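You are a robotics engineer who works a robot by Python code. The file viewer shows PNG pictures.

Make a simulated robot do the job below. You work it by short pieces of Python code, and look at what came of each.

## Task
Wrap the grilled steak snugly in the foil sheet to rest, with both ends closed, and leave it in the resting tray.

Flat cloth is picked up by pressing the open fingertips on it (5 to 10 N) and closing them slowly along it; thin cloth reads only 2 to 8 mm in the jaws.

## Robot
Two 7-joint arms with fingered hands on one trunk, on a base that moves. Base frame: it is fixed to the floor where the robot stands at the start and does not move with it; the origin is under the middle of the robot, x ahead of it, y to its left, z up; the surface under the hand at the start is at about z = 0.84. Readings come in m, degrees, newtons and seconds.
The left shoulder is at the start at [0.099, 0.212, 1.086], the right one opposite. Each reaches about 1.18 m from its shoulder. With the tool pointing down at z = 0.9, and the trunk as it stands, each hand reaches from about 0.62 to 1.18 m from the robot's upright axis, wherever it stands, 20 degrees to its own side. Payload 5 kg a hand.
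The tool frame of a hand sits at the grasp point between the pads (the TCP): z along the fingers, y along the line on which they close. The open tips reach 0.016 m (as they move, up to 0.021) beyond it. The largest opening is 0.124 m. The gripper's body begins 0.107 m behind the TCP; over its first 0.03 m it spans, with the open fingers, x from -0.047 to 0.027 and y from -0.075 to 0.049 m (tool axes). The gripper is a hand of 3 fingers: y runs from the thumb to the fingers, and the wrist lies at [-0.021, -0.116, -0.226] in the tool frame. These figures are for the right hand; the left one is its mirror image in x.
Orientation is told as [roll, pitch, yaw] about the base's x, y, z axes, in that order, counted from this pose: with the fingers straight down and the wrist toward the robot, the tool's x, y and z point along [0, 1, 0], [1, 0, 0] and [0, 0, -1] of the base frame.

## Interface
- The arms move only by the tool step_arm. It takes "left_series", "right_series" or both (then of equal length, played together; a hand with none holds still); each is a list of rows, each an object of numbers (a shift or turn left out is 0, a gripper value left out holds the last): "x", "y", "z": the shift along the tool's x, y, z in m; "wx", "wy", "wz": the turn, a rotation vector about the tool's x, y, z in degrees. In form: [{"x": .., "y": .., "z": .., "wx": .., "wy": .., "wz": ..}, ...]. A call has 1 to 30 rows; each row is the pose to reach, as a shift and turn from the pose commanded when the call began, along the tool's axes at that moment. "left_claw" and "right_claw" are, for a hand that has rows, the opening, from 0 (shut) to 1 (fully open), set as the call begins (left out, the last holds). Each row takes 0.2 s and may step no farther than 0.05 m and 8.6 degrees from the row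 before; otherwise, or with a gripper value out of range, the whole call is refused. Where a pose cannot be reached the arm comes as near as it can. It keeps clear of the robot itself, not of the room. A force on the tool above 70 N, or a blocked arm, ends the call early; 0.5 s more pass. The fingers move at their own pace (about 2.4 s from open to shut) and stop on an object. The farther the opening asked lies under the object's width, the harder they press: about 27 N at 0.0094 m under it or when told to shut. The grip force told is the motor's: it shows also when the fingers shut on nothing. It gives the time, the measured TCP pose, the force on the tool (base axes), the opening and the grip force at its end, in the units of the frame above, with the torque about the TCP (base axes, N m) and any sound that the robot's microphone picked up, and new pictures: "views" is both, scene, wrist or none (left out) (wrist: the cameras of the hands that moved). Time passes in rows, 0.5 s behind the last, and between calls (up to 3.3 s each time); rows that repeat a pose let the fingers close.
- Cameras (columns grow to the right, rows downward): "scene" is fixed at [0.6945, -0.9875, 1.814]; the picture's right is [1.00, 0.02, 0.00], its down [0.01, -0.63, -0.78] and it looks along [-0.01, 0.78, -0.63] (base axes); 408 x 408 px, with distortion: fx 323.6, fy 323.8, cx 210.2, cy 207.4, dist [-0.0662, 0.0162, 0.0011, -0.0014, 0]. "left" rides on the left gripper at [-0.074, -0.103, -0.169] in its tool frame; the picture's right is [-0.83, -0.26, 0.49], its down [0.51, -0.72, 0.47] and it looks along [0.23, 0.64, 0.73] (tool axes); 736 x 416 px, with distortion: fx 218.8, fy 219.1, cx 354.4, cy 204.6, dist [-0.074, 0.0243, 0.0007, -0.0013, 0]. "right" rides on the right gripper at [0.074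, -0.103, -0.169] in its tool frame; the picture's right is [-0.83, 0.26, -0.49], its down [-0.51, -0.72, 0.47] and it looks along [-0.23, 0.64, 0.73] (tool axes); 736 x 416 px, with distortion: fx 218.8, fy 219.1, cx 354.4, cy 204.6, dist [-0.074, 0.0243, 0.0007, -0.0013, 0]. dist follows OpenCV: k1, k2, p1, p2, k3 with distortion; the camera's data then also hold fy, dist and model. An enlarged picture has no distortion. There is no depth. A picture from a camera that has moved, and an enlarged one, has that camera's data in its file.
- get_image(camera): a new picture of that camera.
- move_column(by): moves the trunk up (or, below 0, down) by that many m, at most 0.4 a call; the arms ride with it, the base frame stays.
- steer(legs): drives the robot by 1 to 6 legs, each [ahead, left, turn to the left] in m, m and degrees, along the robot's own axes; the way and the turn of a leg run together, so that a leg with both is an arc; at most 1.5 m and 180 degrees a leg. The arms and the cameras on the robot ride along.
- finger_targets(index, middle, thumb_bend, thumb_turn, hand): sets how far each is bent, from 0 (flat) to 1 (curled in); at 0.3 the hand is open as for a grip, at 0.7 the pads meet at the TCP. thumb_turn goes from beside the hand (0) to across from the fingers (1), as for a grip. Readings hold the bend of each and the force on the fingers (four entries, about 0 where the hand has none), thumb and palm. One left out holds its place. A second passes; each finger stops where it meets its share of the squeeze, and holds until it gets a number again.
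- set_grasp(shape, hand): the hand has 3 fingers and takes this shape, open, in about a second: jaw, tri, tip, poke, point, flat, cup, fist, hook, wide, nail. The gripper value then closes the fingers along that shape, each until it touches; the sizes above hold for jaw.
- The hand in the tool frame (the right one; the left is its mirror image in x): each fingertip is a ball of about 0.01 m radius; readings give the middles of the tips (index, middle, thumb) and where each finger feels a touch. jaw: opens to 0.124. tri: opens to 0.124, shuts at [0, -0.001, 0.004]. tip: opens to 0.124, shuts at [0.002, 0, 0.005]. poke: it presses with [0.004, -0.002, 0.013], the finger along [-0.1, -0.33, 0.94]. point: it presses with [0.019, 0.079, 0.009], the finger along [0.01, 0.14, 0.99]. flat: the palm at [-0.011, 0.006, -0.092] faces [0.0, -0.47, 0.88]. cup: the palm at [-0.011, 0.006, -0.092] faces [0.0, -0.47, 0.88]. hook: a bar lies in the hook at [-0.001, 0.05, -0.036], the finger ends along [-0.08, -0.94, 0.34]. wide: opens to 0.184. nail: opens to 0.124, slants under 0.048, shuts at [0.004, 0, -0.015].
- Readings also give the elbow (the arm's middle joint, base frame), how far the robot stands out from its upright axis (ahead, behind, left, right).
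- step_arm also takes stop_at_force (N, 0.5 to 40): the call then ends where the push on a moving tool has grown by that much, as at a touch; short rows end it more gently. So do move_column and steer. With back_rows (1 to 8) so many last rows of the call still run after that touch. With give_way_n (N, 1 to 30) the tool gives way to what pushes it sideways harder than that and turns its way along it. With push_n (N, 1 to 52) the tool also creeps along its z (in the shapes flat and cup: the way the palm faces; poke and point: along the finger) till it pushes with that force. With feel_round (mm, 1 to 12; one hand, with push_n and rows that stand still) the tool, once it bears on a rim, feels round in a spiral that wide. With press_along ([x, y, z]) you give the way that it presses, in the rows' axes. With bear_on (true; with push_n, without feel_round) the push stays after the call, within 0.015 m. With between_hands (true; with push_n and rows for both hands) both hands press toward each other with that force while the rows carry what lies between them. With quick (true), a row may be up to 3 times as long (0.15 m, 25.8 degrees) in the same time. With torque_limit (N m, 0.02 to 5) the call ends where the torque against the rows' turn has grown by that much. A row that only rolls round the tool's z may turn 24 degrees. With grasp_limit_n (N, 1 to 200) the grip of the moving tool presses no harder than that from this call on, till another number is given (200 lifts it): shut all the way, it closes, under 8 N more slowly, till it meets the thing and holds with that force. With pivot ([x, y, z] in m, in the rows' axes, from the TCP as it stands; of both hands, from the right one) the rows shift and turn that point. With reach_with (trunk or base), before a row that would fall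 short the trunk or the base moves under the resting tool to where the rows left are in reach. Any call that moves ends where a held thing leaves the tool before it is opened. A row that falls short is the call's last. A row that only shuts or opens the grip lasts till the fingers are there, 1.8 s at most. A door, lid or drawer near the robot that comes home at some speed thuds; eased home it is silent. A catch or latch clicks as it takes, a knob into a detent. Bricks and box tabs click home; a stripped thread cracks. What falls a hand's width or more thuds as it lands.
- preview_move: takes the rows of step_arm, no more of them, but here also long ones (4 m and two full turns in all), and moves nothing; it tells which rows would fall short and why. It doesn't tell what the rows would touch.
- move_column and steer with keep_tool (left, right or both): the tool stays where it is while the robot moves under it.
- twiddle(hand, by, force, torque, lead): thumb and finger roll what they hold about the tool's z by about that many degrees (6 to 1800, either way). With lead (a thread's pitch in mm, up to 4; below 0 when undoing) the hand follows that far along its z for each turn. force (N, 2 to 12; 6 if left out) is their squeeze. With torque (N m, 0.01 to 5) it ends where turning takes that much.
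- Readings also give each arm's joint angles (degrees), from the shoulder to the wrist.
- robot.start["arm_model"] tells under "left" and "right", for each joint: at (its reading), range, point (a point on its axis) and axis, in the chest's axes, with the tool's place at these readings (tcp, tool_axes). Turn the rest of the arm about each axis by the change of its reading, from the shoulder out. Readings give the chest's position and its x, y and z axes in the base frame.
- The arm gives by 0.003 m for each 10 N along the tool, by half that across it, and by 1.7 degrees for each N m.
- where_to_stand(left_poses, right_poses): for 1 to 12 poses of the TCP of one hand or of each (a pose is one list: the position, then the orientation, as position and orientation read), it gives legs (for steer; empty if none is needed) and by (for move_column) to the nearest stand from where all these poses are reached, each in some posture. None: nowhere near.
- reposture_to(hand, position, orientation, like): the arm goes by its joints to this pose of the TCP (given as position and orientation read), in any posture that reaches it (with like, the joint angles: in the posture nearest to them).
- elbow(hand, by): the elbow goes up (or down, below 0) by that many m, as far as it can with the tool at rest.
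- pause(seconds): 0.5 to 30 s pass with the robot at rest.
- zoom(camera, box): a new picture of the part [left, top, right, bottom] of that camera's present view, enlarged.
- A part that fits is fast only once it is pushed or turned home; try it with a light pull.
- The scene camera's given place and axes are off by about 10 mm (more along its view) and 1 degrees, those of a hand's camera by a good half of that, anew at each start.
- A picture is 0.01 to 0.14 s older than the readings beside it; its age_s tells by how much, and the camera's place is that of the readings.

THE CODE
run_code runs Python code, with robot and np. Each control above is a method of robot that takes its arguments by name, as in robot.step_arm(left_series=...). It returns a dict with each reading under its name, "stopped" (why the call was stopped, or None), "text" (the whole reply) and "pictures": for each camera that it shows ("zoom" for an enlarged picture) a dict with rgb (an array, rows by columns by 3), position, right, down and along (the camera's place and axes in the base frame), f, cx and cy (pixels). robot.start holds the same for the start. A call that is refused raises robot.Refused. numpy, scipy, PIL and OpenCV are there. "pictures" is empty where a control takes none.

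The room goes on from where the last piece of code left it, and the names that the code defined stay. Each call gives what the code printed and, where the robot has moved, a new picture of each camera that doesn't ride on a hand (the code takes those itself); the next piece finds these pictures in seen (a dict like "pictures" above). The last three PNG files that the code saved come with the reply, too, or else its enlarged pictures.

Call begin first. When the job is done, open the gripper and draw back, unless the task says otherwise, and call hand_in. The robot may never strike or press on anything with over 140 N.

Request:
begin()

```text
The code runs in /workdir/runs/start0.
time: 0.0
left_position: [0.647, 0.0721, 1.1505]
left_orientation: [0.0, 0.0, 0.0]
left_wrist_force: [0.5, 0.9, 0.6]
left_torque: [-0.01, 0.03, 0.02]
left_finger_gap: 0.1238
left_finger_force: 0.1
left_shape: jaw
left_bend: [0.3, 0.3, 0.3, 0.97]
left_finger forces: [0.0, 0.0, 0.0, 0.0, 0.0, 0.0]
left_fingertips: [[-0.0088, 0.0709, 0.0037], [0.0158, 0.0726, 0.0047], [-0.0002, -0.0719, 0.0024]]
left_joint angles: [129.8, 35.0, -53.7, 118.3, 71.8, -115.2, 70.5]
left_elbow: [0.5069, 0.4642, 1.1346]
right_position: [0.5827, -0.4904, 1.0957]
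right_orientation: [-0.1, 0.0, 0.0]
right_wrist_force: [-1.5, -0.2, 0.3]
right_torque: [-0.01, 0.02, -0.01]
right_finger_gap: 0.1238
right_finger_force: 0.1
right_shape: jaw
right_bend: [0.3, 0.3, 0.3, 0.97]
right_finger forces: [0.0, 0.0, 0.0, 0.0, 0.0, 0.0]
right_fingertips: [[0.008, 0.0705, 0.0044], [-0.0165, 0.0717, 0.0047], [-0.0001, -0.0723, 0.0026]]
right_joint angles: [36.4, 88.8, 33.0, 118.9, 87.4, -87.2, 28.3]
right_elbow: [0.1291, -0.6898, 1.0979]
trunk travel left (down, up): [-0.275, 0.288]
robot x, y, heading: [0.0004, 0.0005, 0.2]
stands out: [0.743, 0.297, 0.554, 0.769]
chest position: [0.0831, -0.0013, 1.0981]
chest axes: [[0.8074, 0.0, -0.59], [0.0, 1.0, 0.0], [0.59, 0.0, 0.8074]]
at 0 s; pictures: scene
```

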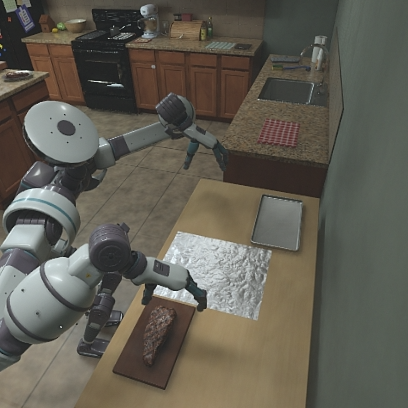

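```python
from PIL import Image
import cv2, json
print(robot.start.keys())
print(robot.start['text'][:3000])
def save(p,name,scale=1):
    im=Image.fromarray(p['rgb'] if isinstance(p,dict) else p)
    if scale!=1: im=im.resize((int(im.width*scale),int(im.height*scale)),Image.LANCZOS)
    im.save(name)
z=robot.zoom(camera='scene',box=[90,170,330,408])
print(z['pictures'].keys()); p=z['pictures']['zoom']; print({k:v for k,v in p.items() if k!='rgb'}, p['rgb'].shape)
save(p,'a.png')
l=robot.get_image(camera='left'); r=robot.get_image(camera='right')
save(l['pictures']['left'],'l.png',1.5); save(r['pictures']['right'],'r.png',1.5)
print({k:v for k,v in l['pictures']['left'].items() if k!='rgb'})
print(robot.start['arm_model'])
```

```text
dict_keys(['stopped', 'text', 'time', 'left_position', 'left_orientation', 'left_wrist_force', 'left_torque', 'left_finger_gap', 'left_finger_force', 'left_shape', 'left_bend', 'left_finger forces', 'left_fingertips', 'left_joint angles', 'left_elbow', 'right_position', 'right_orientation', 'right_wrist_force', 'right_torque', 'right_finger_gap', 'right_finger_force', 'right_shape', 'right_bend', 'right_finger forces', 'right_fingertips', 'right_joint angles', 'right_elbow', 'trunk travel left (down, up)', 'robot x, y, heading', 'stands out', 'chest position', 'chest axes', 'pictures', 'arm_model'])
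time: 0.0
left_position: [0.647, 0.0721, 1.1505]
left_orientation: [0.0, 0.0, 0.0]
left_wrist_force: [0.5, 0.9, 0.6]
left_torque: [-0.01, 0.03, 0.02]
left_finger_gap: 0.1238
left_finger_force: 0.1
left_shape: jaw
left_bend: [0.3, 0.3, 0.3, 0.97]
left_finger forces: [0.0, 0.0, 0.0, 0.0, 0.0, 0.0]
left_fingertips: [[-0.0088, 0.0709, 0.0037], [0.0158, 0.0726, 0.0047], [-0.0002, -0.0719, 0.0024]]
left_joint angles: [129.8, 35.0, -53.7, 118.3, 71.8, -115.2, 70.5]
left_elbow: [0.5069, 0.4642, 1.1346]
right_position: [0.5827, -0.4904, 1.0957]
right_orientation: [-0.1, 0.0, 0.0]
right_wrist_force: [-1.5, -0.2, 0.3]
right_torque: [-0.01, 0.02, -0.01]
right_finger_gap: 0.1238
right_finger_force: 0.1
right_shape: jaw
right_bend: [0.3, 0.3, 0.3, 0.97]
right_finger forces: [0.0, 0.0, 0.0, 0.0, 0.0, 0.0]
right_fingertips: [[0.008, 0.0705, 0.0044], [-0.0165, 0.0717, 0.0047], [-0.0001, -0.0723, 0.0026]]
right_joint angles: [36.4, 88.8, 33.0, 118.9, 87.4, -87.2, 28.3]
right_elbow: [0.1291, -0.6898, 1.0979]
trunk travel left (down, up): [-0.275, 0.288]
robot x, y, heading: [0.0004, 0.0005, 0.2]
stands out: [0.743, 0.297, 0.554, 0.769]
chest position: [0.0831, -0.0013, 1.0981]
chest axes: [[0.8074, 0.0, -0.59], [0.0, 1.0, 0.0], [0.59, 0.0, 0.8074]]
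dict_keys(['zoom'])
{'position': array([ 0.6945, -0.9875,  1.814 ]), 'right': array([0.9998, 0.0191, 0.    ]), 'down': array([ 0.012 , -0.63  , -0.7765]), 'along': array([-0.0148,  0.7764, -0.6301]), 'f': 533.5, 'cx': 203.6, 'cy': 64.7, 'age_s': 0.019} (408, 408, 3)
{'position': array([ 0.5449, -0.0018,  1.3189]), 'right': array([-0.2626, -0.8298, -0.4923]), 'down': array([-0.7216,  0.5077, -0.4709]), 'along': array([ 0.6407,  0.2316, -0.7321]), 'f': 218.8, 'cx': 354.4, 'cy': 204.6, 'fy': 219.1, 'dist': array([-0.074 ,  0.0243,  0.0007, -0.0013,  0.    ]), 'model': 'radial', 'age_s': 0.034}
{'left': {'at': [129.78, 35.04, -53.67, 118.34, 71.81, -115.17, 70.49], 'range': [[-66.0, 170.0], [-23.0, 147.0], [-147.0, 147.0], [2.0, 144.0], [-164.0, 164.0], [-115.0, 115.0], [-172.0, 172.0]], 'point': [[0.02, 0.1279, 0.0], [0.02, 0.2117, 0.0], [0.1103, 0.2941, 0.0752], [0.3202, 0.4627, 0.2776], [0.2945, 0.3491, 0.3652], [0.1986, 0.0929, 0.4891], [0.2512, 0.0929, 0.4732]], 'axis': [[0.0, -1.0, 0.0], [-0.6398, 0.0, 0.7686], [-0.6293, -0.5741, -0.5238], [0.7768, -0.485, -0.4016], [0.3194, 0.8531, -0.4125], [-0.273, -0.334, -0.9022], [-0.9571, 0.0, 0.2897]], 'slides': [False, False, False, False, False, False, False], 'tcp': [0.4252, 0.0715, 0.3754], 'tool_axes': [[0.0, 1.0, 0.0], [0.8074, 0.0, 0.5901], [0.5901, 0.0, -0.8074]]}, 'right': {'at': [36.39, 88.84, 33.03, 118.91, 87.36, -87.18, 28.32], 'range': [[-66.0, 170.0], [-23.0, 147.0], [-147.0, 147.0], [2.0, 144.0], [-164.0, 164.0], [-115.0, 115.0], [-172.0, 172.0]], 'point': [[0.02, -0.128, 0.0], [0.02, -0.2117, 0.0], [0.0217, -0.3552, -0.0023], [0.0384, -0.6904, 0.0258], [0.0875, -0.6551, 0.1585], [0.1781, -0.5129, 0.4069], [0.2308, -0.5129, 0.391]], 'axis': [[0.0, -1.0, 0.0], [-0.805, 0.0, -0.5933], [0.012, -0.9998, -0.0163], [-0.9361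, -0.017, 0.3512], [0.3018, 0.4737, 0.8274], [0.1371, -0.8804, 0.454], [0.9572, -0.0003, -0.2896]], 'slides': [False, False, False, False, False, False, False], 'tcp': [0.4047, -0.4916, 0.2932], 'tool_axes': [[0.0003, 1.0, 0.0], [0.8073, -0.0002, 0.5902], [0.5902, -0.0001, -0.8073]]}}
at 0 s; pictures: a.png, l.png, r.png
```

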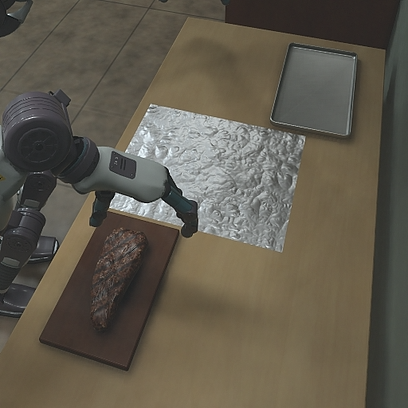

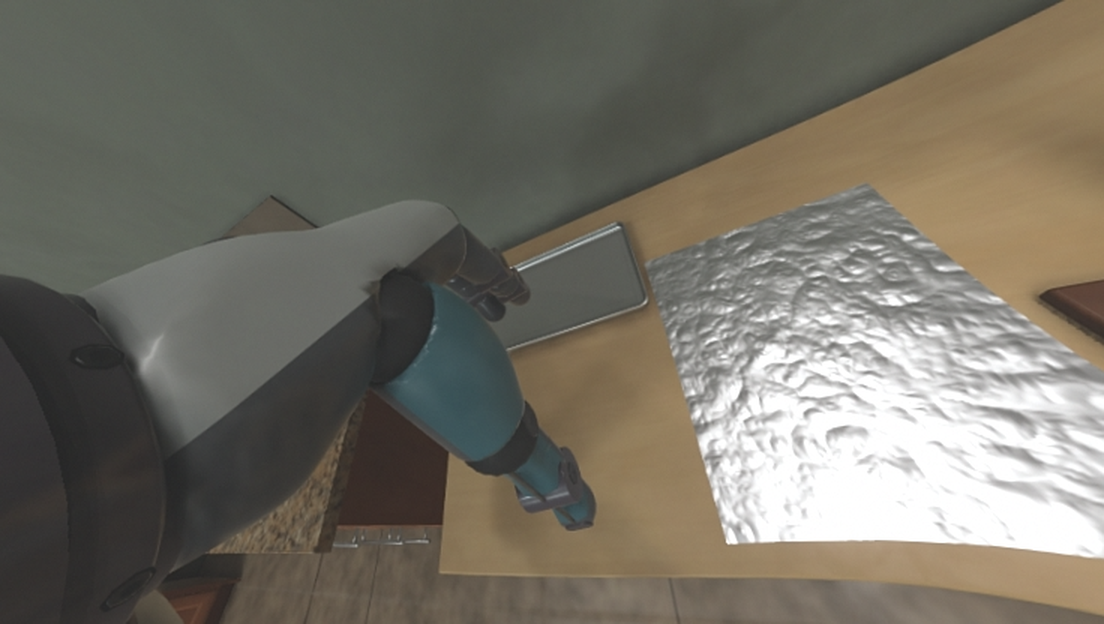

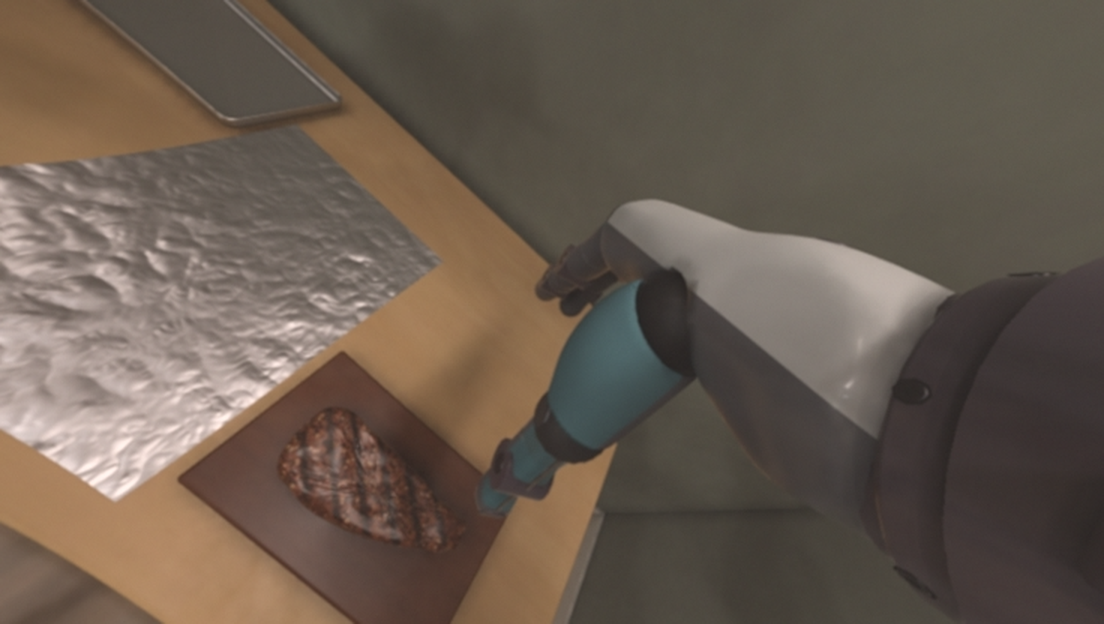

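```python
from scipy.spatial.transform import Rotation as Rot
from PIL import ImageDraw
def camK(p):
    return np.array([[p['f'],0,p['cx']],[0,p.get('fy',p['f']),p['cy']],[0,0,1.]]), np.array(p.get('dist',np.zeros(5)),float)
def camR(p): return np.array([p['right'],p['down'],p['along']],float)
def proj(p,X):
    X=np.atleast_2d(np.array(X,float)); K,d=camK(p)
    c=(X-np.array(p['position']))@camR(p).T
    x=c[:,0]/c[:,2]; y=c[:,1]/c[:,2]; r2=x*x+y*y
    k=1+d[0]*r2+d[1]*r2**2+d[4]*r2**3
    xd=x*k+2*d[2]*x*y+d[3]*(r2+2*x*x); yd=y*k+d[2]*(r2+2*y*y)+2*d[3]*x*y
    uv=np.stack([K[0,0]*xd+K[0,2],K[1,1]*yd+K[1,2]],1)
    uv[(c[:,2]<=0.01)|(r2>6)]=-1000
    return uv
def ray(p,uv):
    K,d=camK(p)
    u=cv2.undistortPointsIter(np.array([[uv]],float),K,d,None,None,(cv2.TERM_CRITERIA_COUNT|cv2.TERM_CRITERIA_EPS,100,1e-9))[0,0]
    v=camR(p).T@np.array([u[0],u[1],1.]); return np.array(p['position'],float),v/np.linalg.norm(v)
def onz(p,uv,z):
    o,v=ray(p,uv); return o+v*(z-o[2])/v[2]
def tri(*obs):
    A=np.zeros((3,3)); b=np.zeros(3); rs=[]
    for p,uv in obs:
        o,v=ray(p,uv); M=np.eye(3)-np.outer(v,v); A+=M; b+=M@o; rs.append((o,M))
    X=np.linalg.solve(A,b); return X,[round(float(np.linalg.norm(M@(X-o))),4) for o,M in rs]
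def top(p,z,xr,yr,res=0.001,grid=0.05):
    # picture: up = +x, left = +y
    xs=np.arange(xr[1],xr[0],-res); ys=np.arange(yr[1],yr[0],-res)
    X,Y=np.meshgrid(xs,ys,indexing='ij')
    uv=proj(p,np.stack([X.ravel(),Y.ravel(),np.full(X.size,z)],1)).astype(np.float32)
    im=cv2.remap(p['rgb'],uv[:,0].reshape(X.shape),uv[:,1].reshape(X.shape),cv2.INTER_CUBIC)
    I=Image.fromarray(im); D=ImageDraw.Draw(I,'RGBA')
    if grid:
        for x in np.arange(np.ceil(xr[0]/grid)*grid,xr[1],grid):
            r=(xr[1]-x)/res; D.line([(0,r),(I.width,r)],fill=(0,255,255,70)); D.text((2,r),'%.2f'%x,fill=(255,255,0,255))
        for y in np.arange(np.ceil(yr[0]/grid)*grid,yr[1],grid):
            c=(yr[1]-y)/res; D.line([(c,0),(c,I.height)],fill=(0,255,255,70)); D.text((c+1,2),'%.2f'%y,fill=(255,255,0,255))
    return I
L0=l['pictures']['left']; R0=r['pictures']['right']; S0=robot.start['pictures']['scene']
top(L0,0.84,(0.35,1.15),(-0.65,0.55)).save('a.png')
top(R0,0.84,(0.35,1.15),(-0.65,0.55)).save('b.png')
top(S0,0.84,(0.35,1.15),(-0.65,0.55)).save('c.png')
```

```text
at 0 s; pictures: a.png, b.png, c.png
```

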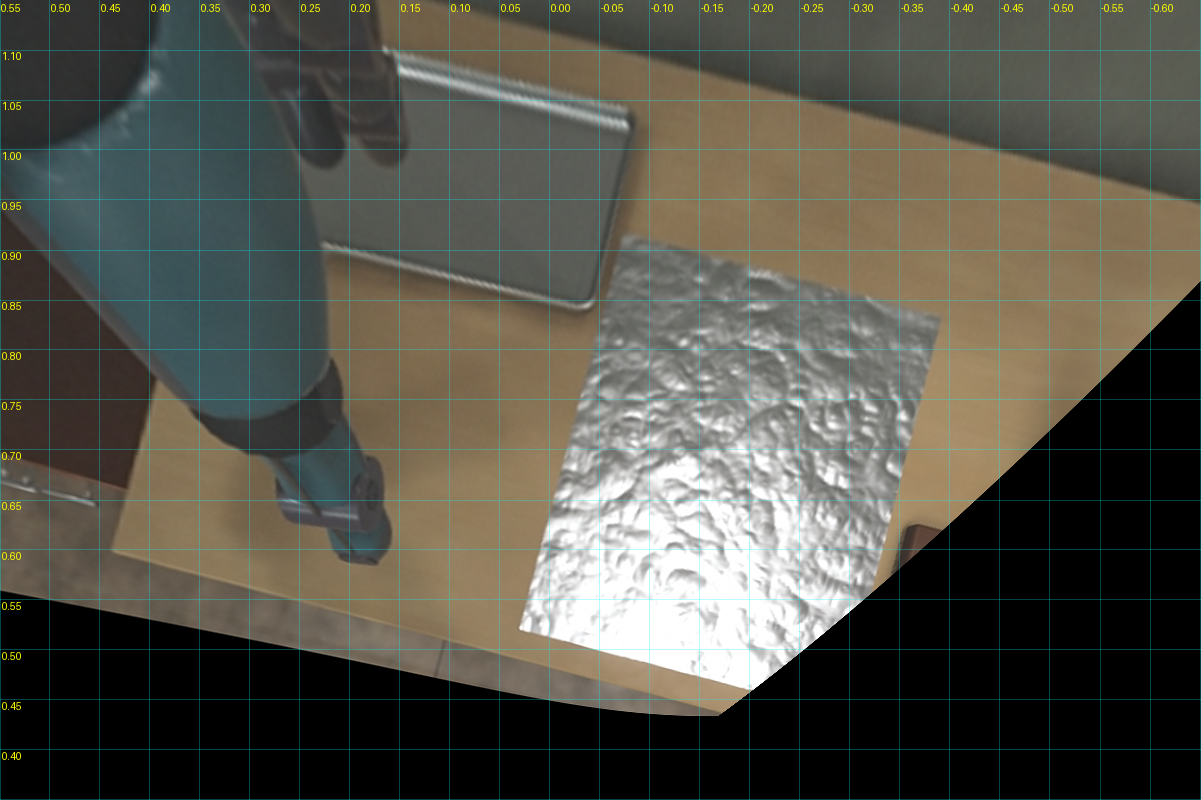

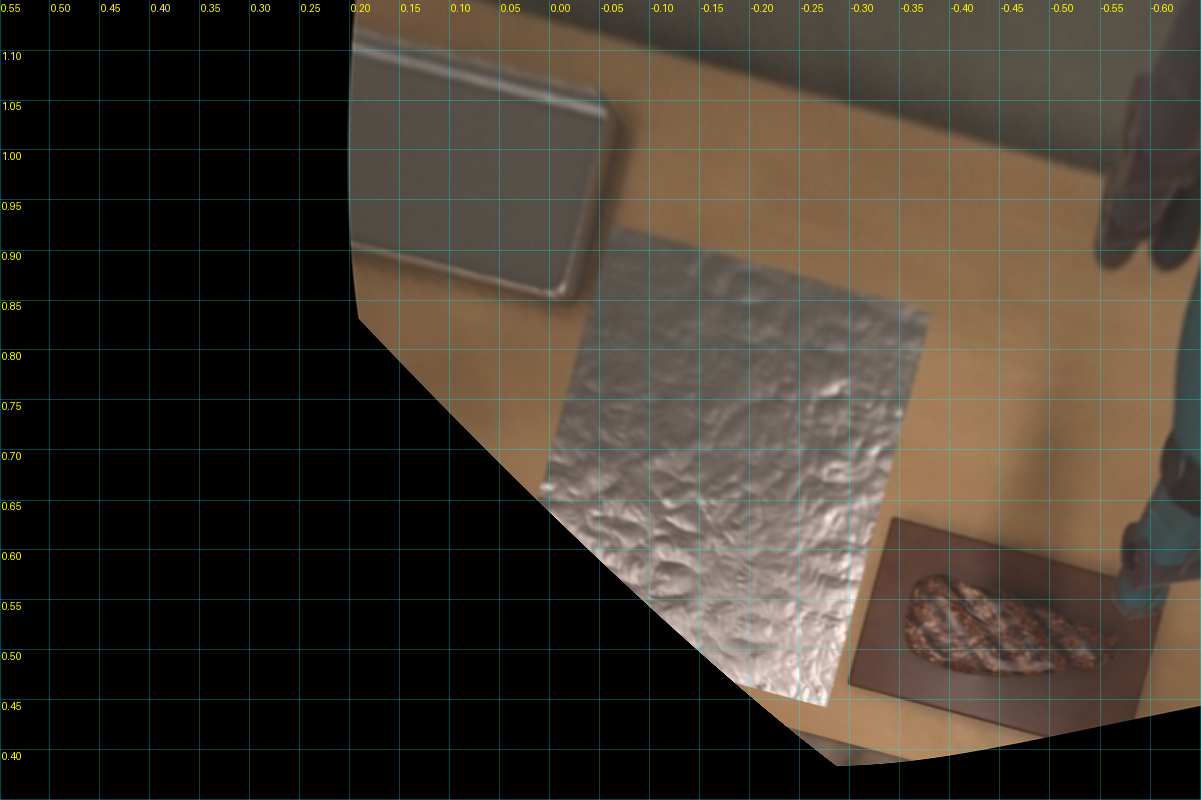

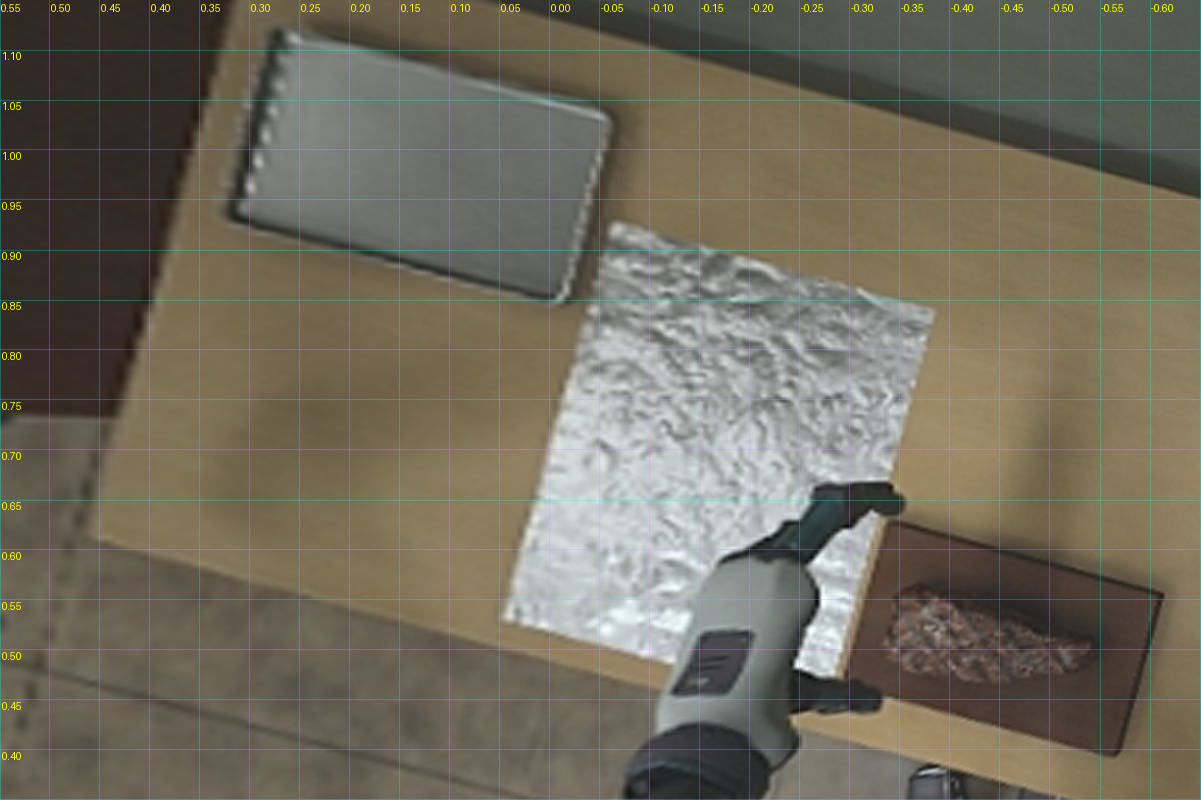

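```python
TH=np.radians(-14.5)
RT=Rot.from_euler('z',TH).as_matrix()   # table frame -> base
R_0=np.array([[0,1,0],[1,0,0],[0,0,-1.]]).T
def B(p): return RT@np.array(p,float)
def T(p): return RT.T@np.array(p,float)
def ori2R(o): return Rot.from_euler('xyz',o,degrees=True).as_matrix()@R_0
def R2ori(R): return Rot.from_matrix(R@R_0.T).as_euler('xyz',degrees=True)
def RTo(roll=0,pitch=0,yaw=0): # orientation in table frame -> R in base
    return RT@Rot.from_euler('xyz',[roll,pitch,yaw],degrees=True).as_matrix()@R_0
def pose(p,o=(0,0,0)): return [float(x) for x in list(B(p))+list(R2ori(RTo(*o)))]
def topT(p,z,ur,vr,res=0.001,grid=0.05):
    xs=np.arange(ur[1],ur[0],-res); ys=np.arange(vr[1],vr[0],-res)
    X,Y=np.meshgrid(xs,ys,indexing='ij')
    uv=proj(p,np.stack([X.ravel(),Y.ravel(),np.full(X.size,z)],1)@RT.T).astype(np.float32)
    im=cv2.remap(p['rgb'],uv[:,0].reshape(X.shape),uv[:,1].reshape(X.shape),cv2.INTER_CUBIC)
    I=Image.fromarray(im); D=ImageDraw.Draw(I,'RGBA')
    if grid:
        for x in np.arange(np.ceil(ur[0]/grid)*grid,ur[1],grid):
            r=(ur[1]-x)/res; D.line([(0,r),(I.width,r)],fill=(0,255,255,70)); D.text((2,r),'%.2f'%x,fill=(255,255,0,255))
        for y in np.arange(np.ceil(vr[0]/grid)*grid,vr[1],grid):
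            c=(vr[1]-y)/res; D.line([(c,0),(c,I.height)],fill=(0,255,255,70)); D.text((c+1,2),'%.2f'%y,fill=(255,255,0,255))
    return I
np.set_printoptions(precision=4,suppress=True,linewidth=160)
for lp,rp in [([pose((0.51,0.13,0.85)),pose((0.89,0.13,0.85))],[pose((0.51,-0.13,0.85)),pose((0.89,-0.13,0.85))]),
              ([pose((0.51,0.13,0.85)),pose((0.89,0.13,0.85)),pose((0.7,0.13,1.0))],[pose((0.51,-0.13,0.85)),pose((0.89,-0.13,0.85)),pose((0.61,-0.3,0.87)),pose((0.7,0,0.87),(0,0,90))])]:
    print(robot.where_to_stand(left_poses=lp,right_poses=rp)['text'])
topT(R0,0.84,(0.42,1.12),(-0.55,0.55)).save('a.png')
topT(L0,0.84,(0.42,1.12),(-0.55,0.55)).save('b.png')
save(robot.zoom(camera='scene',box=[20,60,260,300])['pictures']['zoom'],'c.png',2)
```

```text
legs: [[-0.075, 0.0, 0.0], [0.0, 0.0, -15.0]]
by: -0.1
legs: [[-0.075, 0.0, 0.0], [0.0, 0.0, -15.0]]
by: -0.1
at 0 s; pictures: scene, a.png, b.png, c.png
```

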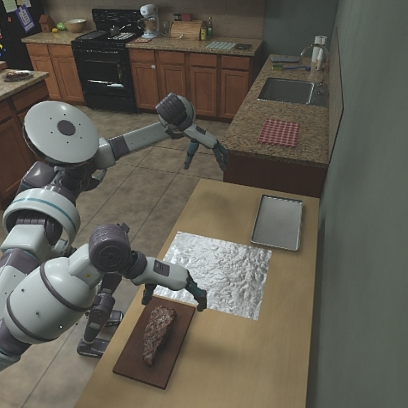

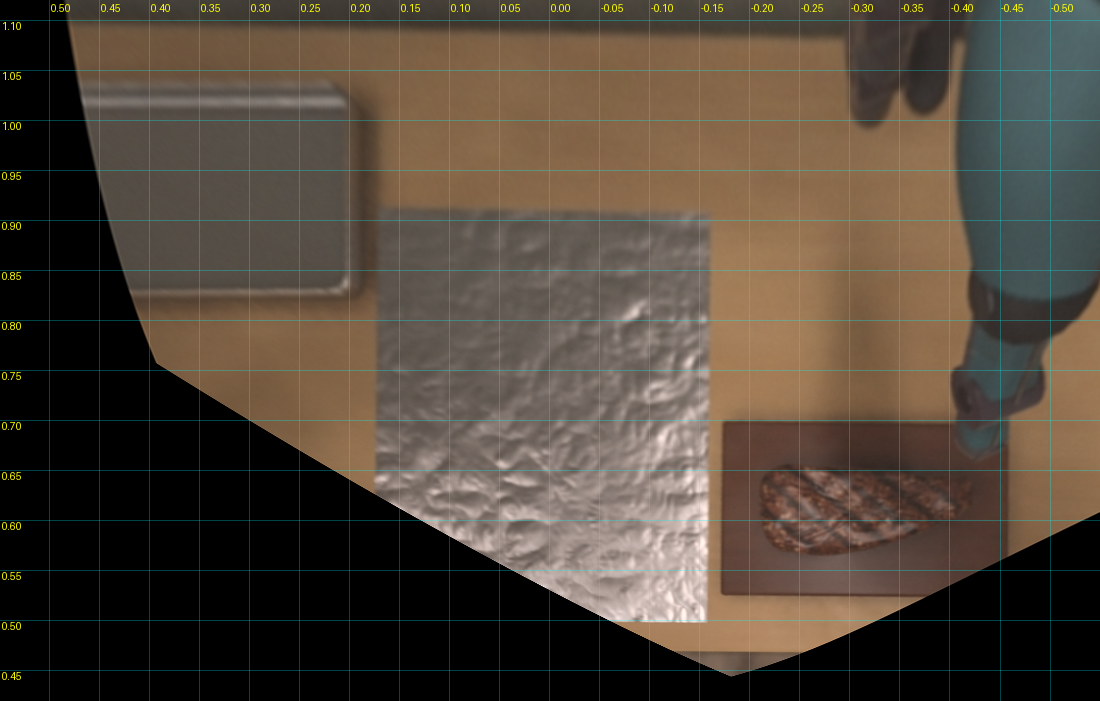

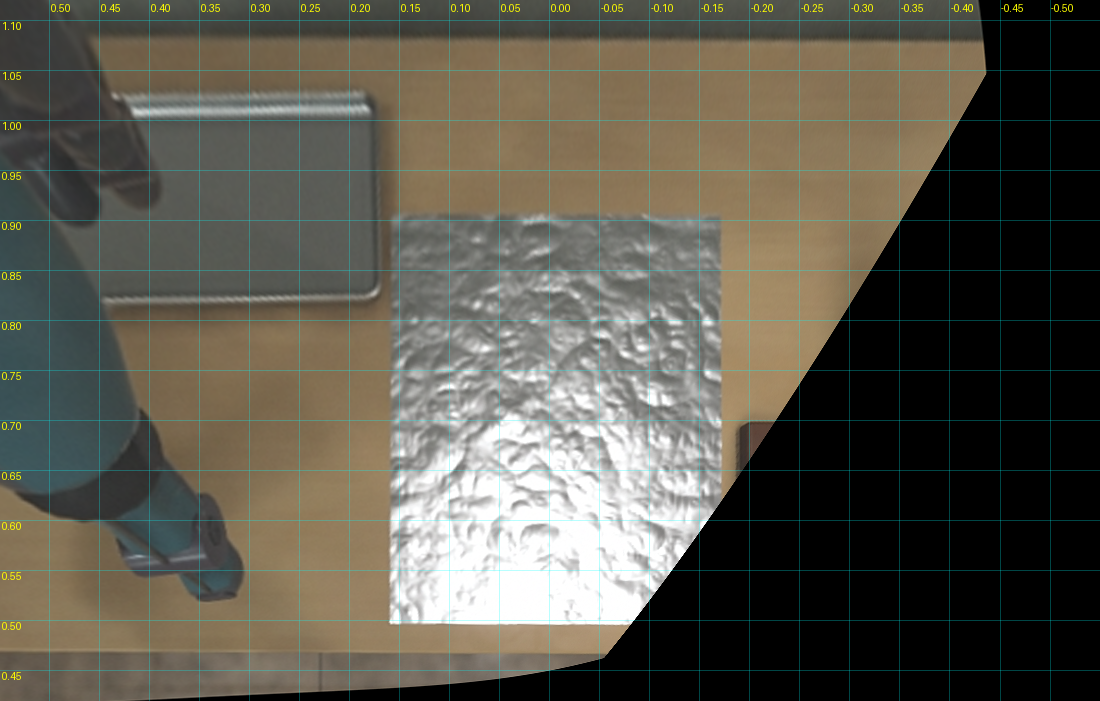

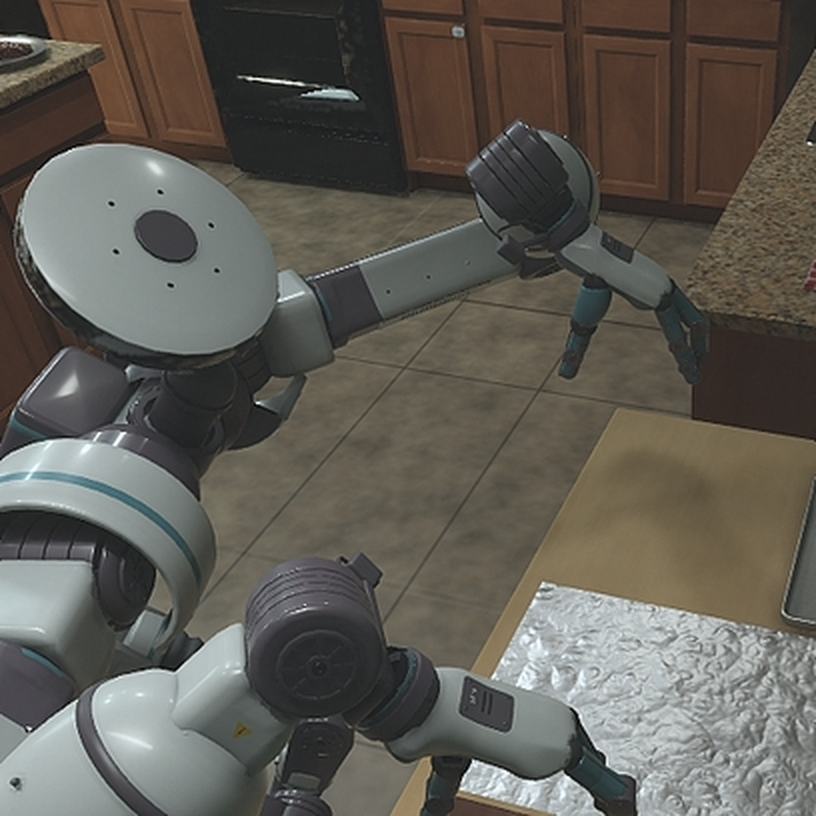

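```python
ST=dict(robot.start)
def upd(r):
    global ST
    for k,v in r.items():
        if k!='pictures': ST[k]=v
    return r
def cur(h): return np.array(ST[h+'_position'],float), ori2R(ST[h+'_orientation'])
def show(hs=('left','right')):
    if isinstance(hs,str): hs=[hs]
    for h in hs:
        p,R=cur(h)
        print(h,'T',T(p),'ori',np.round(Rot.from_matrix(RT.T@R@R_0.T).as_euler('xyz',degrees=True),1),'F',np.round(T(ST[h+'_wrist_force']),1),'gap',ST[h+'_finger_gap'],'gf',ST[h+'_finger_force'],'ff',ST[h+'_finger forces'],'q',ST[h+'_joint angles'])
    if ST.get('stopped'): print('STOPPED',ST['stopped'])
r=upd(robot.steer(legs=[[0,0,-14.7],[-0.12,0,0]]))
print(r['text'])
show()
```

```text
time: 2.6
left_position: [0.5267, -0.0628, 1.1507]
left_orientation: [0.0, -0.1, -14.5]
left_wrist_force: [-0.5, -0.5, 0.2]
left_torque: [-0.03, -0.04, -0.04]
left_finger_gap: 0.1238
left_finger_force: 0.0
left_shape: jaw
left_bend: [0.3, 0.3, 0.3, 0.97]
left_finger forces: [0.0, 0.0, 0.0, 0.0, 0.0, 0.0]
left_fingertips: [[-0.0088, 0.0709, 0.0037], [0.0158, 0.0726, 0.0047], [-0.0002, -0.0719, 0.0024]]
left_joint angles: [129.8, 35.0, -53.7, 118.3, 71.8, -115.2, 70.5]
left_elbow: [0.4876, 0.3555, 1.1335]
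right_position: [0.3221, -0.5922, 1.0968]
right_orientation: [0.0, -0.2, -14.5]
right_wrist_force: [-0.4, -0.7, -0.3]
right_torque: [-0.01, 0.01, -0.01]
right_finger_gap: 0.1237
right_finger_force: 0.1
right_shape: jaw
right_bend: [0.3, 0.3, 0.3, 0.97]
right_finger forces: [0.0, 0.0, 0.0, 0.1, 0.0, 0.1]
right_fingertips: [[0.008, 0.0705, 0.0044], [-0.0165, 0.0717, 0.0047], [-0.0001, -0.0723, 0.0026]]
right_joint angles: [36.4, 88.8, 33.0, 118.9, 87.4, -87.2, 28.3]
right_elbow: [-0.1637, -0.6702, 1.0977]
trunk travel left (down, up): [-0.275, 0.288]
robot x, y, heading: [-0.1152, 0.0313, -14.7]
stands out: [0.742, 0.298, 0.554, 0.769]
chest position: [-0.0376, 0.0113, 1.0986]
chest axes: [[0.7822, -0.2026, -0.5892], [0.2507, 0.9681, 0.0], [0.5704, -0.1477, 0.808]]
left T [0.5256 0.0711 1.1507] ori [-0.  -0.1 -0. ] F [-0.4 -0.6  0.2] gap 0.1238 gf 0.0 ff [0.0, 0.0, 0.0, 0.0, 0.0, 0.0] q [129.8, 35.0, -53.7, 118.3, 71.8, -115.2, 70.5]
right T [ 0.4601 -0.4927  1.0968] ori [-0.  -0.2  0. ] F [-0.2 -0.8 -0.3] gap 0.1237 gf 0.1 ff [0.0, 0.0, 0.0, 0.1, 0.0, 0.1] q [36.4, 88.8, 33.0, 118.9, 87.4, -87.2, 28.3]
at 3 s; pictures: scene
```

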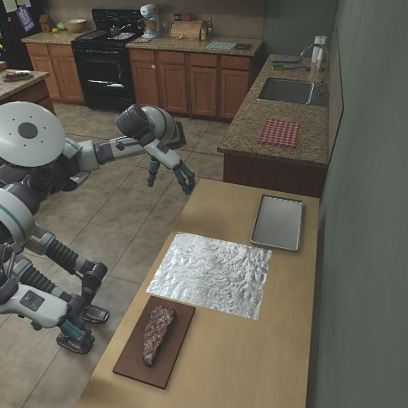

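```python
from scipy.spatial.transform import Slerp
CMD={}
def sync(h=None):
    for k in ([h] if h else ['left','right']): CMD[k]=cur(k)
sync()
def rowof(p0,R0_,p,R):
    d=R0_.T@(p-p0); w=Rot.from_matrix(R0_.T@R).as_rotvec(degrees=True)
    return dict(x=float(d[0]),y=float(d[1]),z=float(d[2]),wx=float(w[0]),wy=float(w[1]),wz=float(w[2]))
def interp(a,b,n):
    s=Slerp([0,1],Rot.from_matrix([a[1],b[1]]))
    return [(a[0]+(b[0]-a[0])*t, s(t).as_matrix()) for t in np.arange(1,n+1)/n]
def nsteps(a,b,step,ang):
    return max(1,int(np.ceil(max(np.linalg.norm(b[0]-a[0])/step,np.degrees(Rot.from_matrix(a[1].T@b[1]).magnitude())/ang)-1e-6)))
def W(p,o=(0,0,0)): return (B(p), o if isinstance(o,np.ndarray) and o.shape==(3,3) else RTo(*o))
def play(paths,claw=None,**kw):
    # paths: hand -> list of (p,R) in base, equal length
    n=len(next(iter(paths.values()))); i=0; r=None
    while i<n:
        a={}
        for h,P in paths.items():
            a[h+'_series']=[rowof(*CMD[h],*q) for q in P[i:i+30]]
            if claw is not None and i==0:
                c=claw.get(h) if isinstance(claw,dict) else claw
                if c is not None: a[h+'_claw']=float(c)
        r=upd(robot.step_arm(**a,**kw))
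        for h,P in paths.items():
            CMD[h]=P[min(i+30,n)-1]
            err=np.linalg.norm(cur(h)[0]-CMD[h][0]); ea=np.degrees(Rot.from_matrix(cur(h)[1].T@CMD[h][1]).magnitude())
            if r['stopped'] or kw.get('push_n') or kw.get('give_way_n'): sync(h)
            elif err>0.012 or ea>4: print('!! off',h,round(err,4),round(ea,1)); print(r['text'][:400]); sync(h)
        if r['stopped']: print('stopped:',r['stopped']); break
        i+=30
    return r
def go(left=None,right=None,step=0.03,ang=6,hold=0,claw=None,**kw):
    tg={h:(t if isinstance(t,list) else [t]) for h,t in (('left',left),('right',right)) if t is not None}
    m=len(next(iter(tg.values()))); paths={h:[] for h in tg}; last={h:CMD[h] for h in tg}
    for j in range(m):
        n=max(nsteps(last[h],tg[h][j],step,ang) for h in tg)
        for h in tg: paths[h]+=interp(last[h],tg[h][j],n); last[h]=tg[h][j]
    for h in tg: paths[h]+=[paths[h][-1]]*hold
    return play(paths,claw,**kw)
def prev(h,ts):
    ts=ts if isinstance(ts,list) else [ts]
    return robot.preview_move(**{h+'_series':[rowof(*CMD[h],*t) for t in ts]})['text']
def rel(h,d): return (CMD[h][0]+B(d),CMD[h][1])
def pic(c): return robot.get_image(camera=c)['pictures'][c]
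def zoomp(c,box): return robot.zoom(camera=c,box=[int(b) for b in box])['pictures']['zoom']
def zoomat(c,X,half,p=None):
    p=p or pic(c); uv=proj(p,B(X))[0]; H,Wd=p['rgb'].shape[:2]
    hx=half*Wd/H
    x0=int(np.clip(uv[0]-hx,0,Wd-2*hx)); y0=int(np.clip(uv[1]-half,0,H-2*half))
    return zoomp(c,[x0,y0,x0+2*hx,y0+2*half])
print(prev('right',W((0.62,-0.40,0.98))))
print(prev('left',W((0.62,0.27,0.98))))
print(prev('right',[W((0.62,-0.3,0.87)),W((0.7,0,0.87))]))
for yaw in (45,90,-45,-90):
    print(yaw,prev('right',[W((0.7,-0.1,0.98)),W((0.7,0,0.87),(0,0,yaw))]))
```

```text
every row is in reach
right fingertips at the last pose, as now bent (base frame): [[0.572, -0.551, 0.974], [0.567, -0.576, 0.973], [0.432, -0.524, 0.977]]
every row is in reach
left fingertips at the last pose, as now bent (base frame): [[0.735, 0.079, 0.976], [0.743, 0.103, 0.975], [0.599, 0.124, 0.978]]
every row is in reach
right fingertips at the last pose, as now bent (base frame): [[0.75, -0.184, 0.864], [0.745, -0.208, 0.863], [0.609, -0.157, 0.867]]
45 every row is in reach
right fingertips at the last pose, as now bent (base frame): [[0.736, -0.131, 0.864], [0.749, -0.152, 0.863], [0.617, -0.211, 0.867]]
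90 every row is in reach
right fingertips at the last pose, as now bent (base frame): [[0.688, -0.104, 0.864], [0.712, -0.109, 0.863], [0.661, -0.245, 0.866]]
-45 right hand would fall short: row 2 (row 2: the arm would meet the other arm; short by 0.044 m and 14.0 degrees; the last pose is in reach with the trunk moved by 0.05 m; with reach_with the robot looks for a place from which the rows are in reach)
right fingertips at the last pose, as now bent (base frame): [[0.723, -0.232, 0.864], [0.702, -0.245, 0.863], [0.642, -0.113, 0.867]]
-90 right hand would fall short: row 2 (row 2: the arm would meet the other arm; short by 0.079 m and 48.0 degrees; the last pose is in reach with the trunk moved by 0.05 m; with reach_with the robot looks for a place from which the rows are in reach)
right fingertips at the last pose, as now bent (base frame): [[0.67, -0.246, 0.864], [0.645, -0.241, 0.863], [0.697, -0.105, 0.866]]
at 3 s; pictures: scene
```

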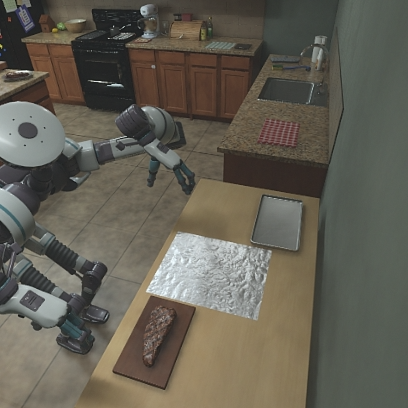

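```python
go(left=W((0.62,0.27,1.0)),right=W((0.60,-0.44,1.0)))
show()
R1=pic('right'); L1=pic('left')
save(R1,'r.png',1.5)
z1=zoomat('right',(0.61,-0.3,0.87),80,R1); save(z1,'a.png',1.5)
z2=zoomp('scene',[110,290,210,390]); save(z2,'b.png',2)
```

```text
left T [0.6217 0.271  0.9976] ori [0. 0. 0.] F [ 0.6 -0.2  0.1] gap 0.1238 gf 0.1 ff [0.1, 0.0, 0.0, 0.1, 0.1, 0.1] q [119.8, 60.8, -64.6, 115.7, 66.4, -86.5, 51.0]
right T [ 0.6016 -0.4387  0.9976] ori [-0.  -0.1 -0. ] F [-0.5 -0.2  0.3] gap 0.1237 gf 0.0 ff [0.1, 0.1, 0.1, 0.0, 0.0, 0.0] q [11.7, 111.9, 28.2, 110.9, 87.5, -53.8, 37.8]
at 5 s; pictures: scene, r.png, a.png, b.png
```

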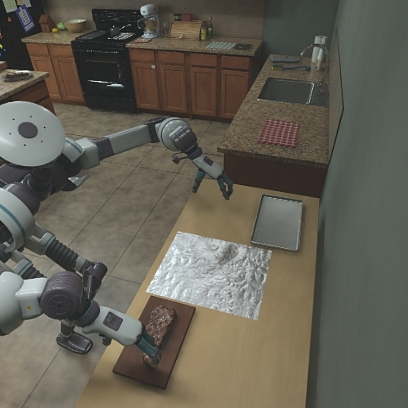

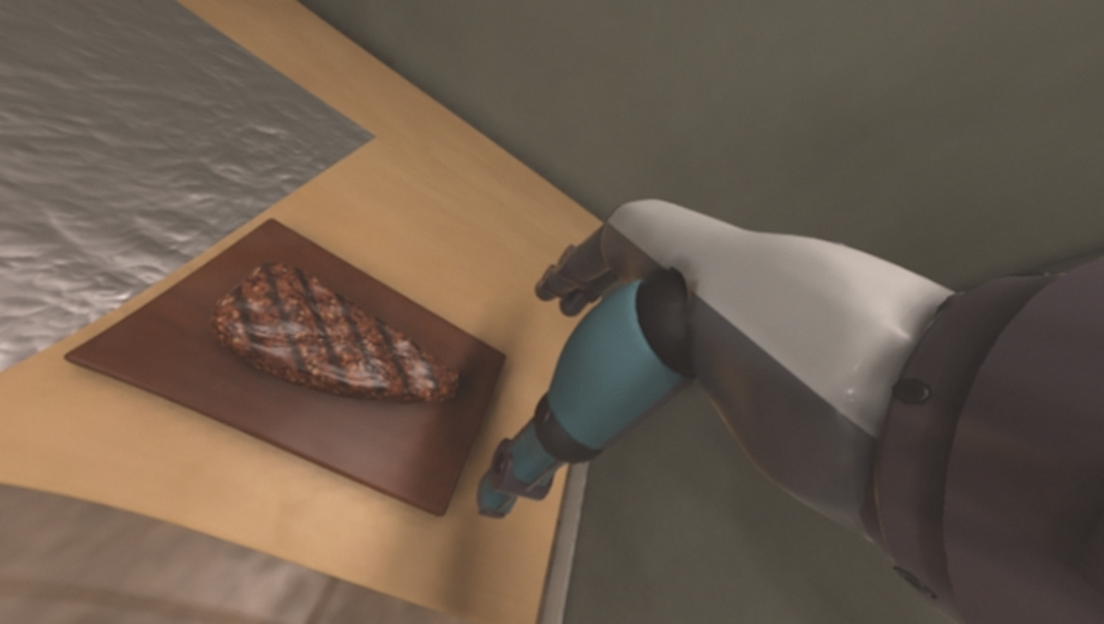

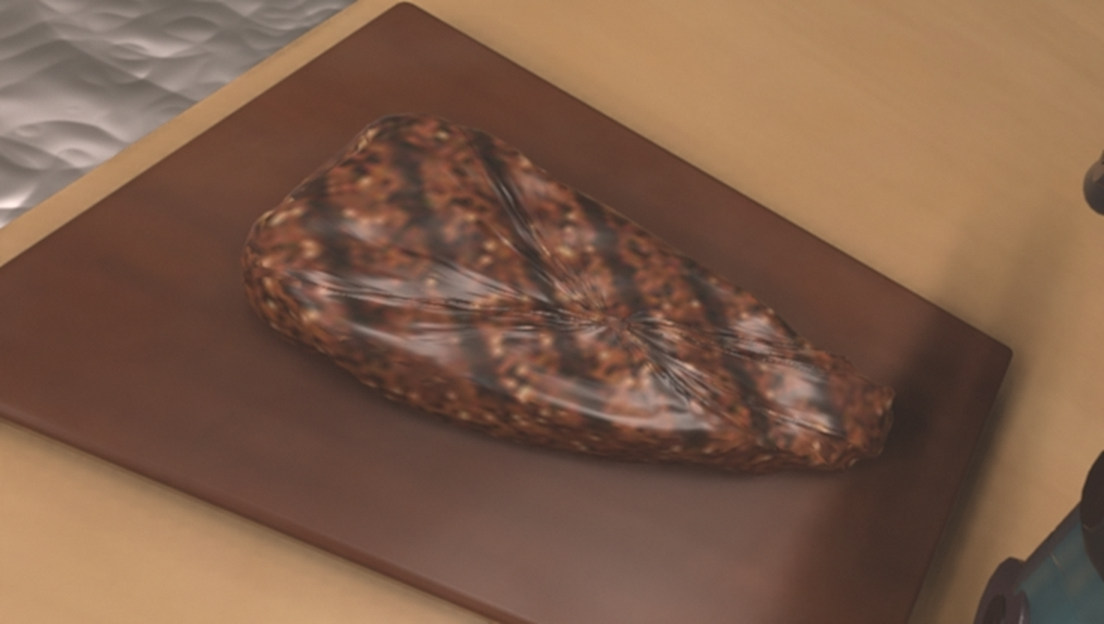

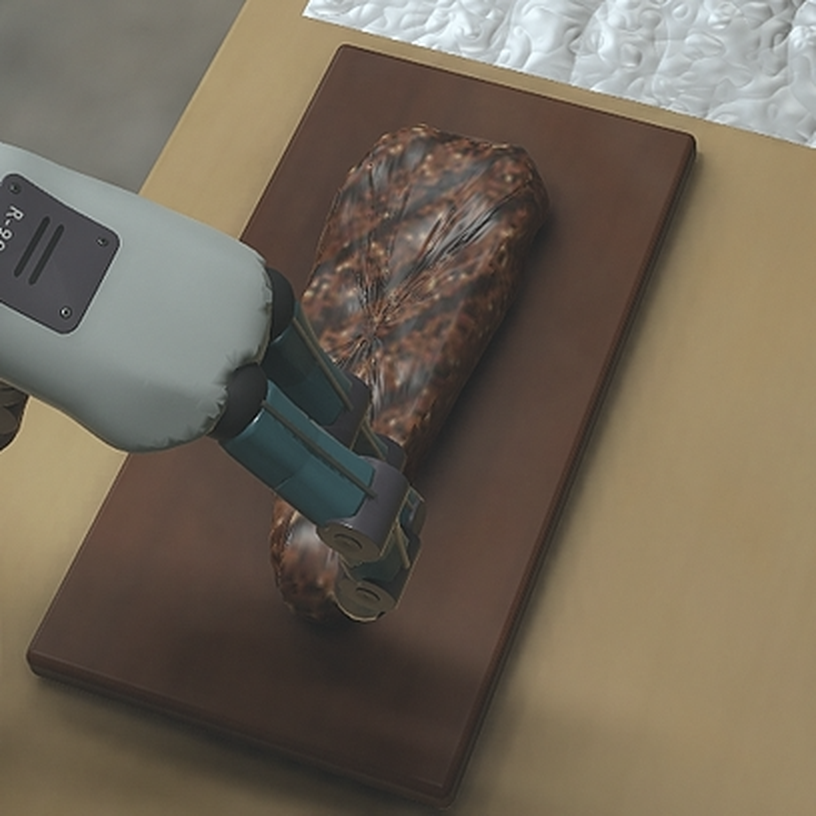

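```python
go(left=W((0.62,0.27,0.885)))
r=go(left=W((0.62,0.27,0.84)),step=0.002,stop_at_force=3)
show('left'); print(ST['left_fingertips'])
r=upd(robot.pause(seconds=0.6)); show('left')
def tips(h):
    p,R=cur(h); return np.array([T(p+R@np.array(t)) for t in ST[h+'_fingertips']])
print(tips('left'))
L2=pic('left'); save(L2,'l.png',1.5)
go(left=W((0.62,0.27,0.98)))
topT(R1,0.875,(0.5,0.75),(-0.5,-0.15),0.0004,0.02).save('a.png')
topT(R0,0.875,(0.5,0.75),(-0.5,-0.15),0.0004,0.02).save('b.png')
```

```text
stopped: stopped in row 17 (left hand): the force on the tool changed by as much as was asked; the commanded pose now lies on the row's line, as far along as the tool got
left T [0.6205 0.2705 0.8556] ori [-0.  -0.2  0. ] F [-0.   0.1  1. ] gap 0.1238 gf 0.2 ff [0.0, 0.8, 0.0, 0.0, 0.0, 0.0] q [108.9, 63.2, -70.1, 118.5, 55.2, -75.5, 55.6]
STOPPED stopped in row 17 (left hand): the force on the tool changed by as much as was asked; the commanded pose now lies on the row's line, as far along as the tool got
[[-0.0088, 0.0709, 0.0037], [0.0158, 0.0726, 0.0047], [-0.0002, -0.0719, 0.0024]]
left T [0.6205 0.2705 0.8556] ori [-0.  -0.1 -0. ] F [-0.3  0.3  1.4] gap 0.1238 gf 0.0 ff [0.0, 0.8, 0.0, 0.0, 0.0, 0.0] q [108.9, 63.2, -70.1, 118.5, 55.2, -75.5, 55.5]
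[[0.6914 0.2617 0.852 ]
 [0.6931 0.2863 0.851 ]
 [0.5486 0.2703 0.8531]]
at 13 s; pictures: scene, l.png, a.png, b.png
```

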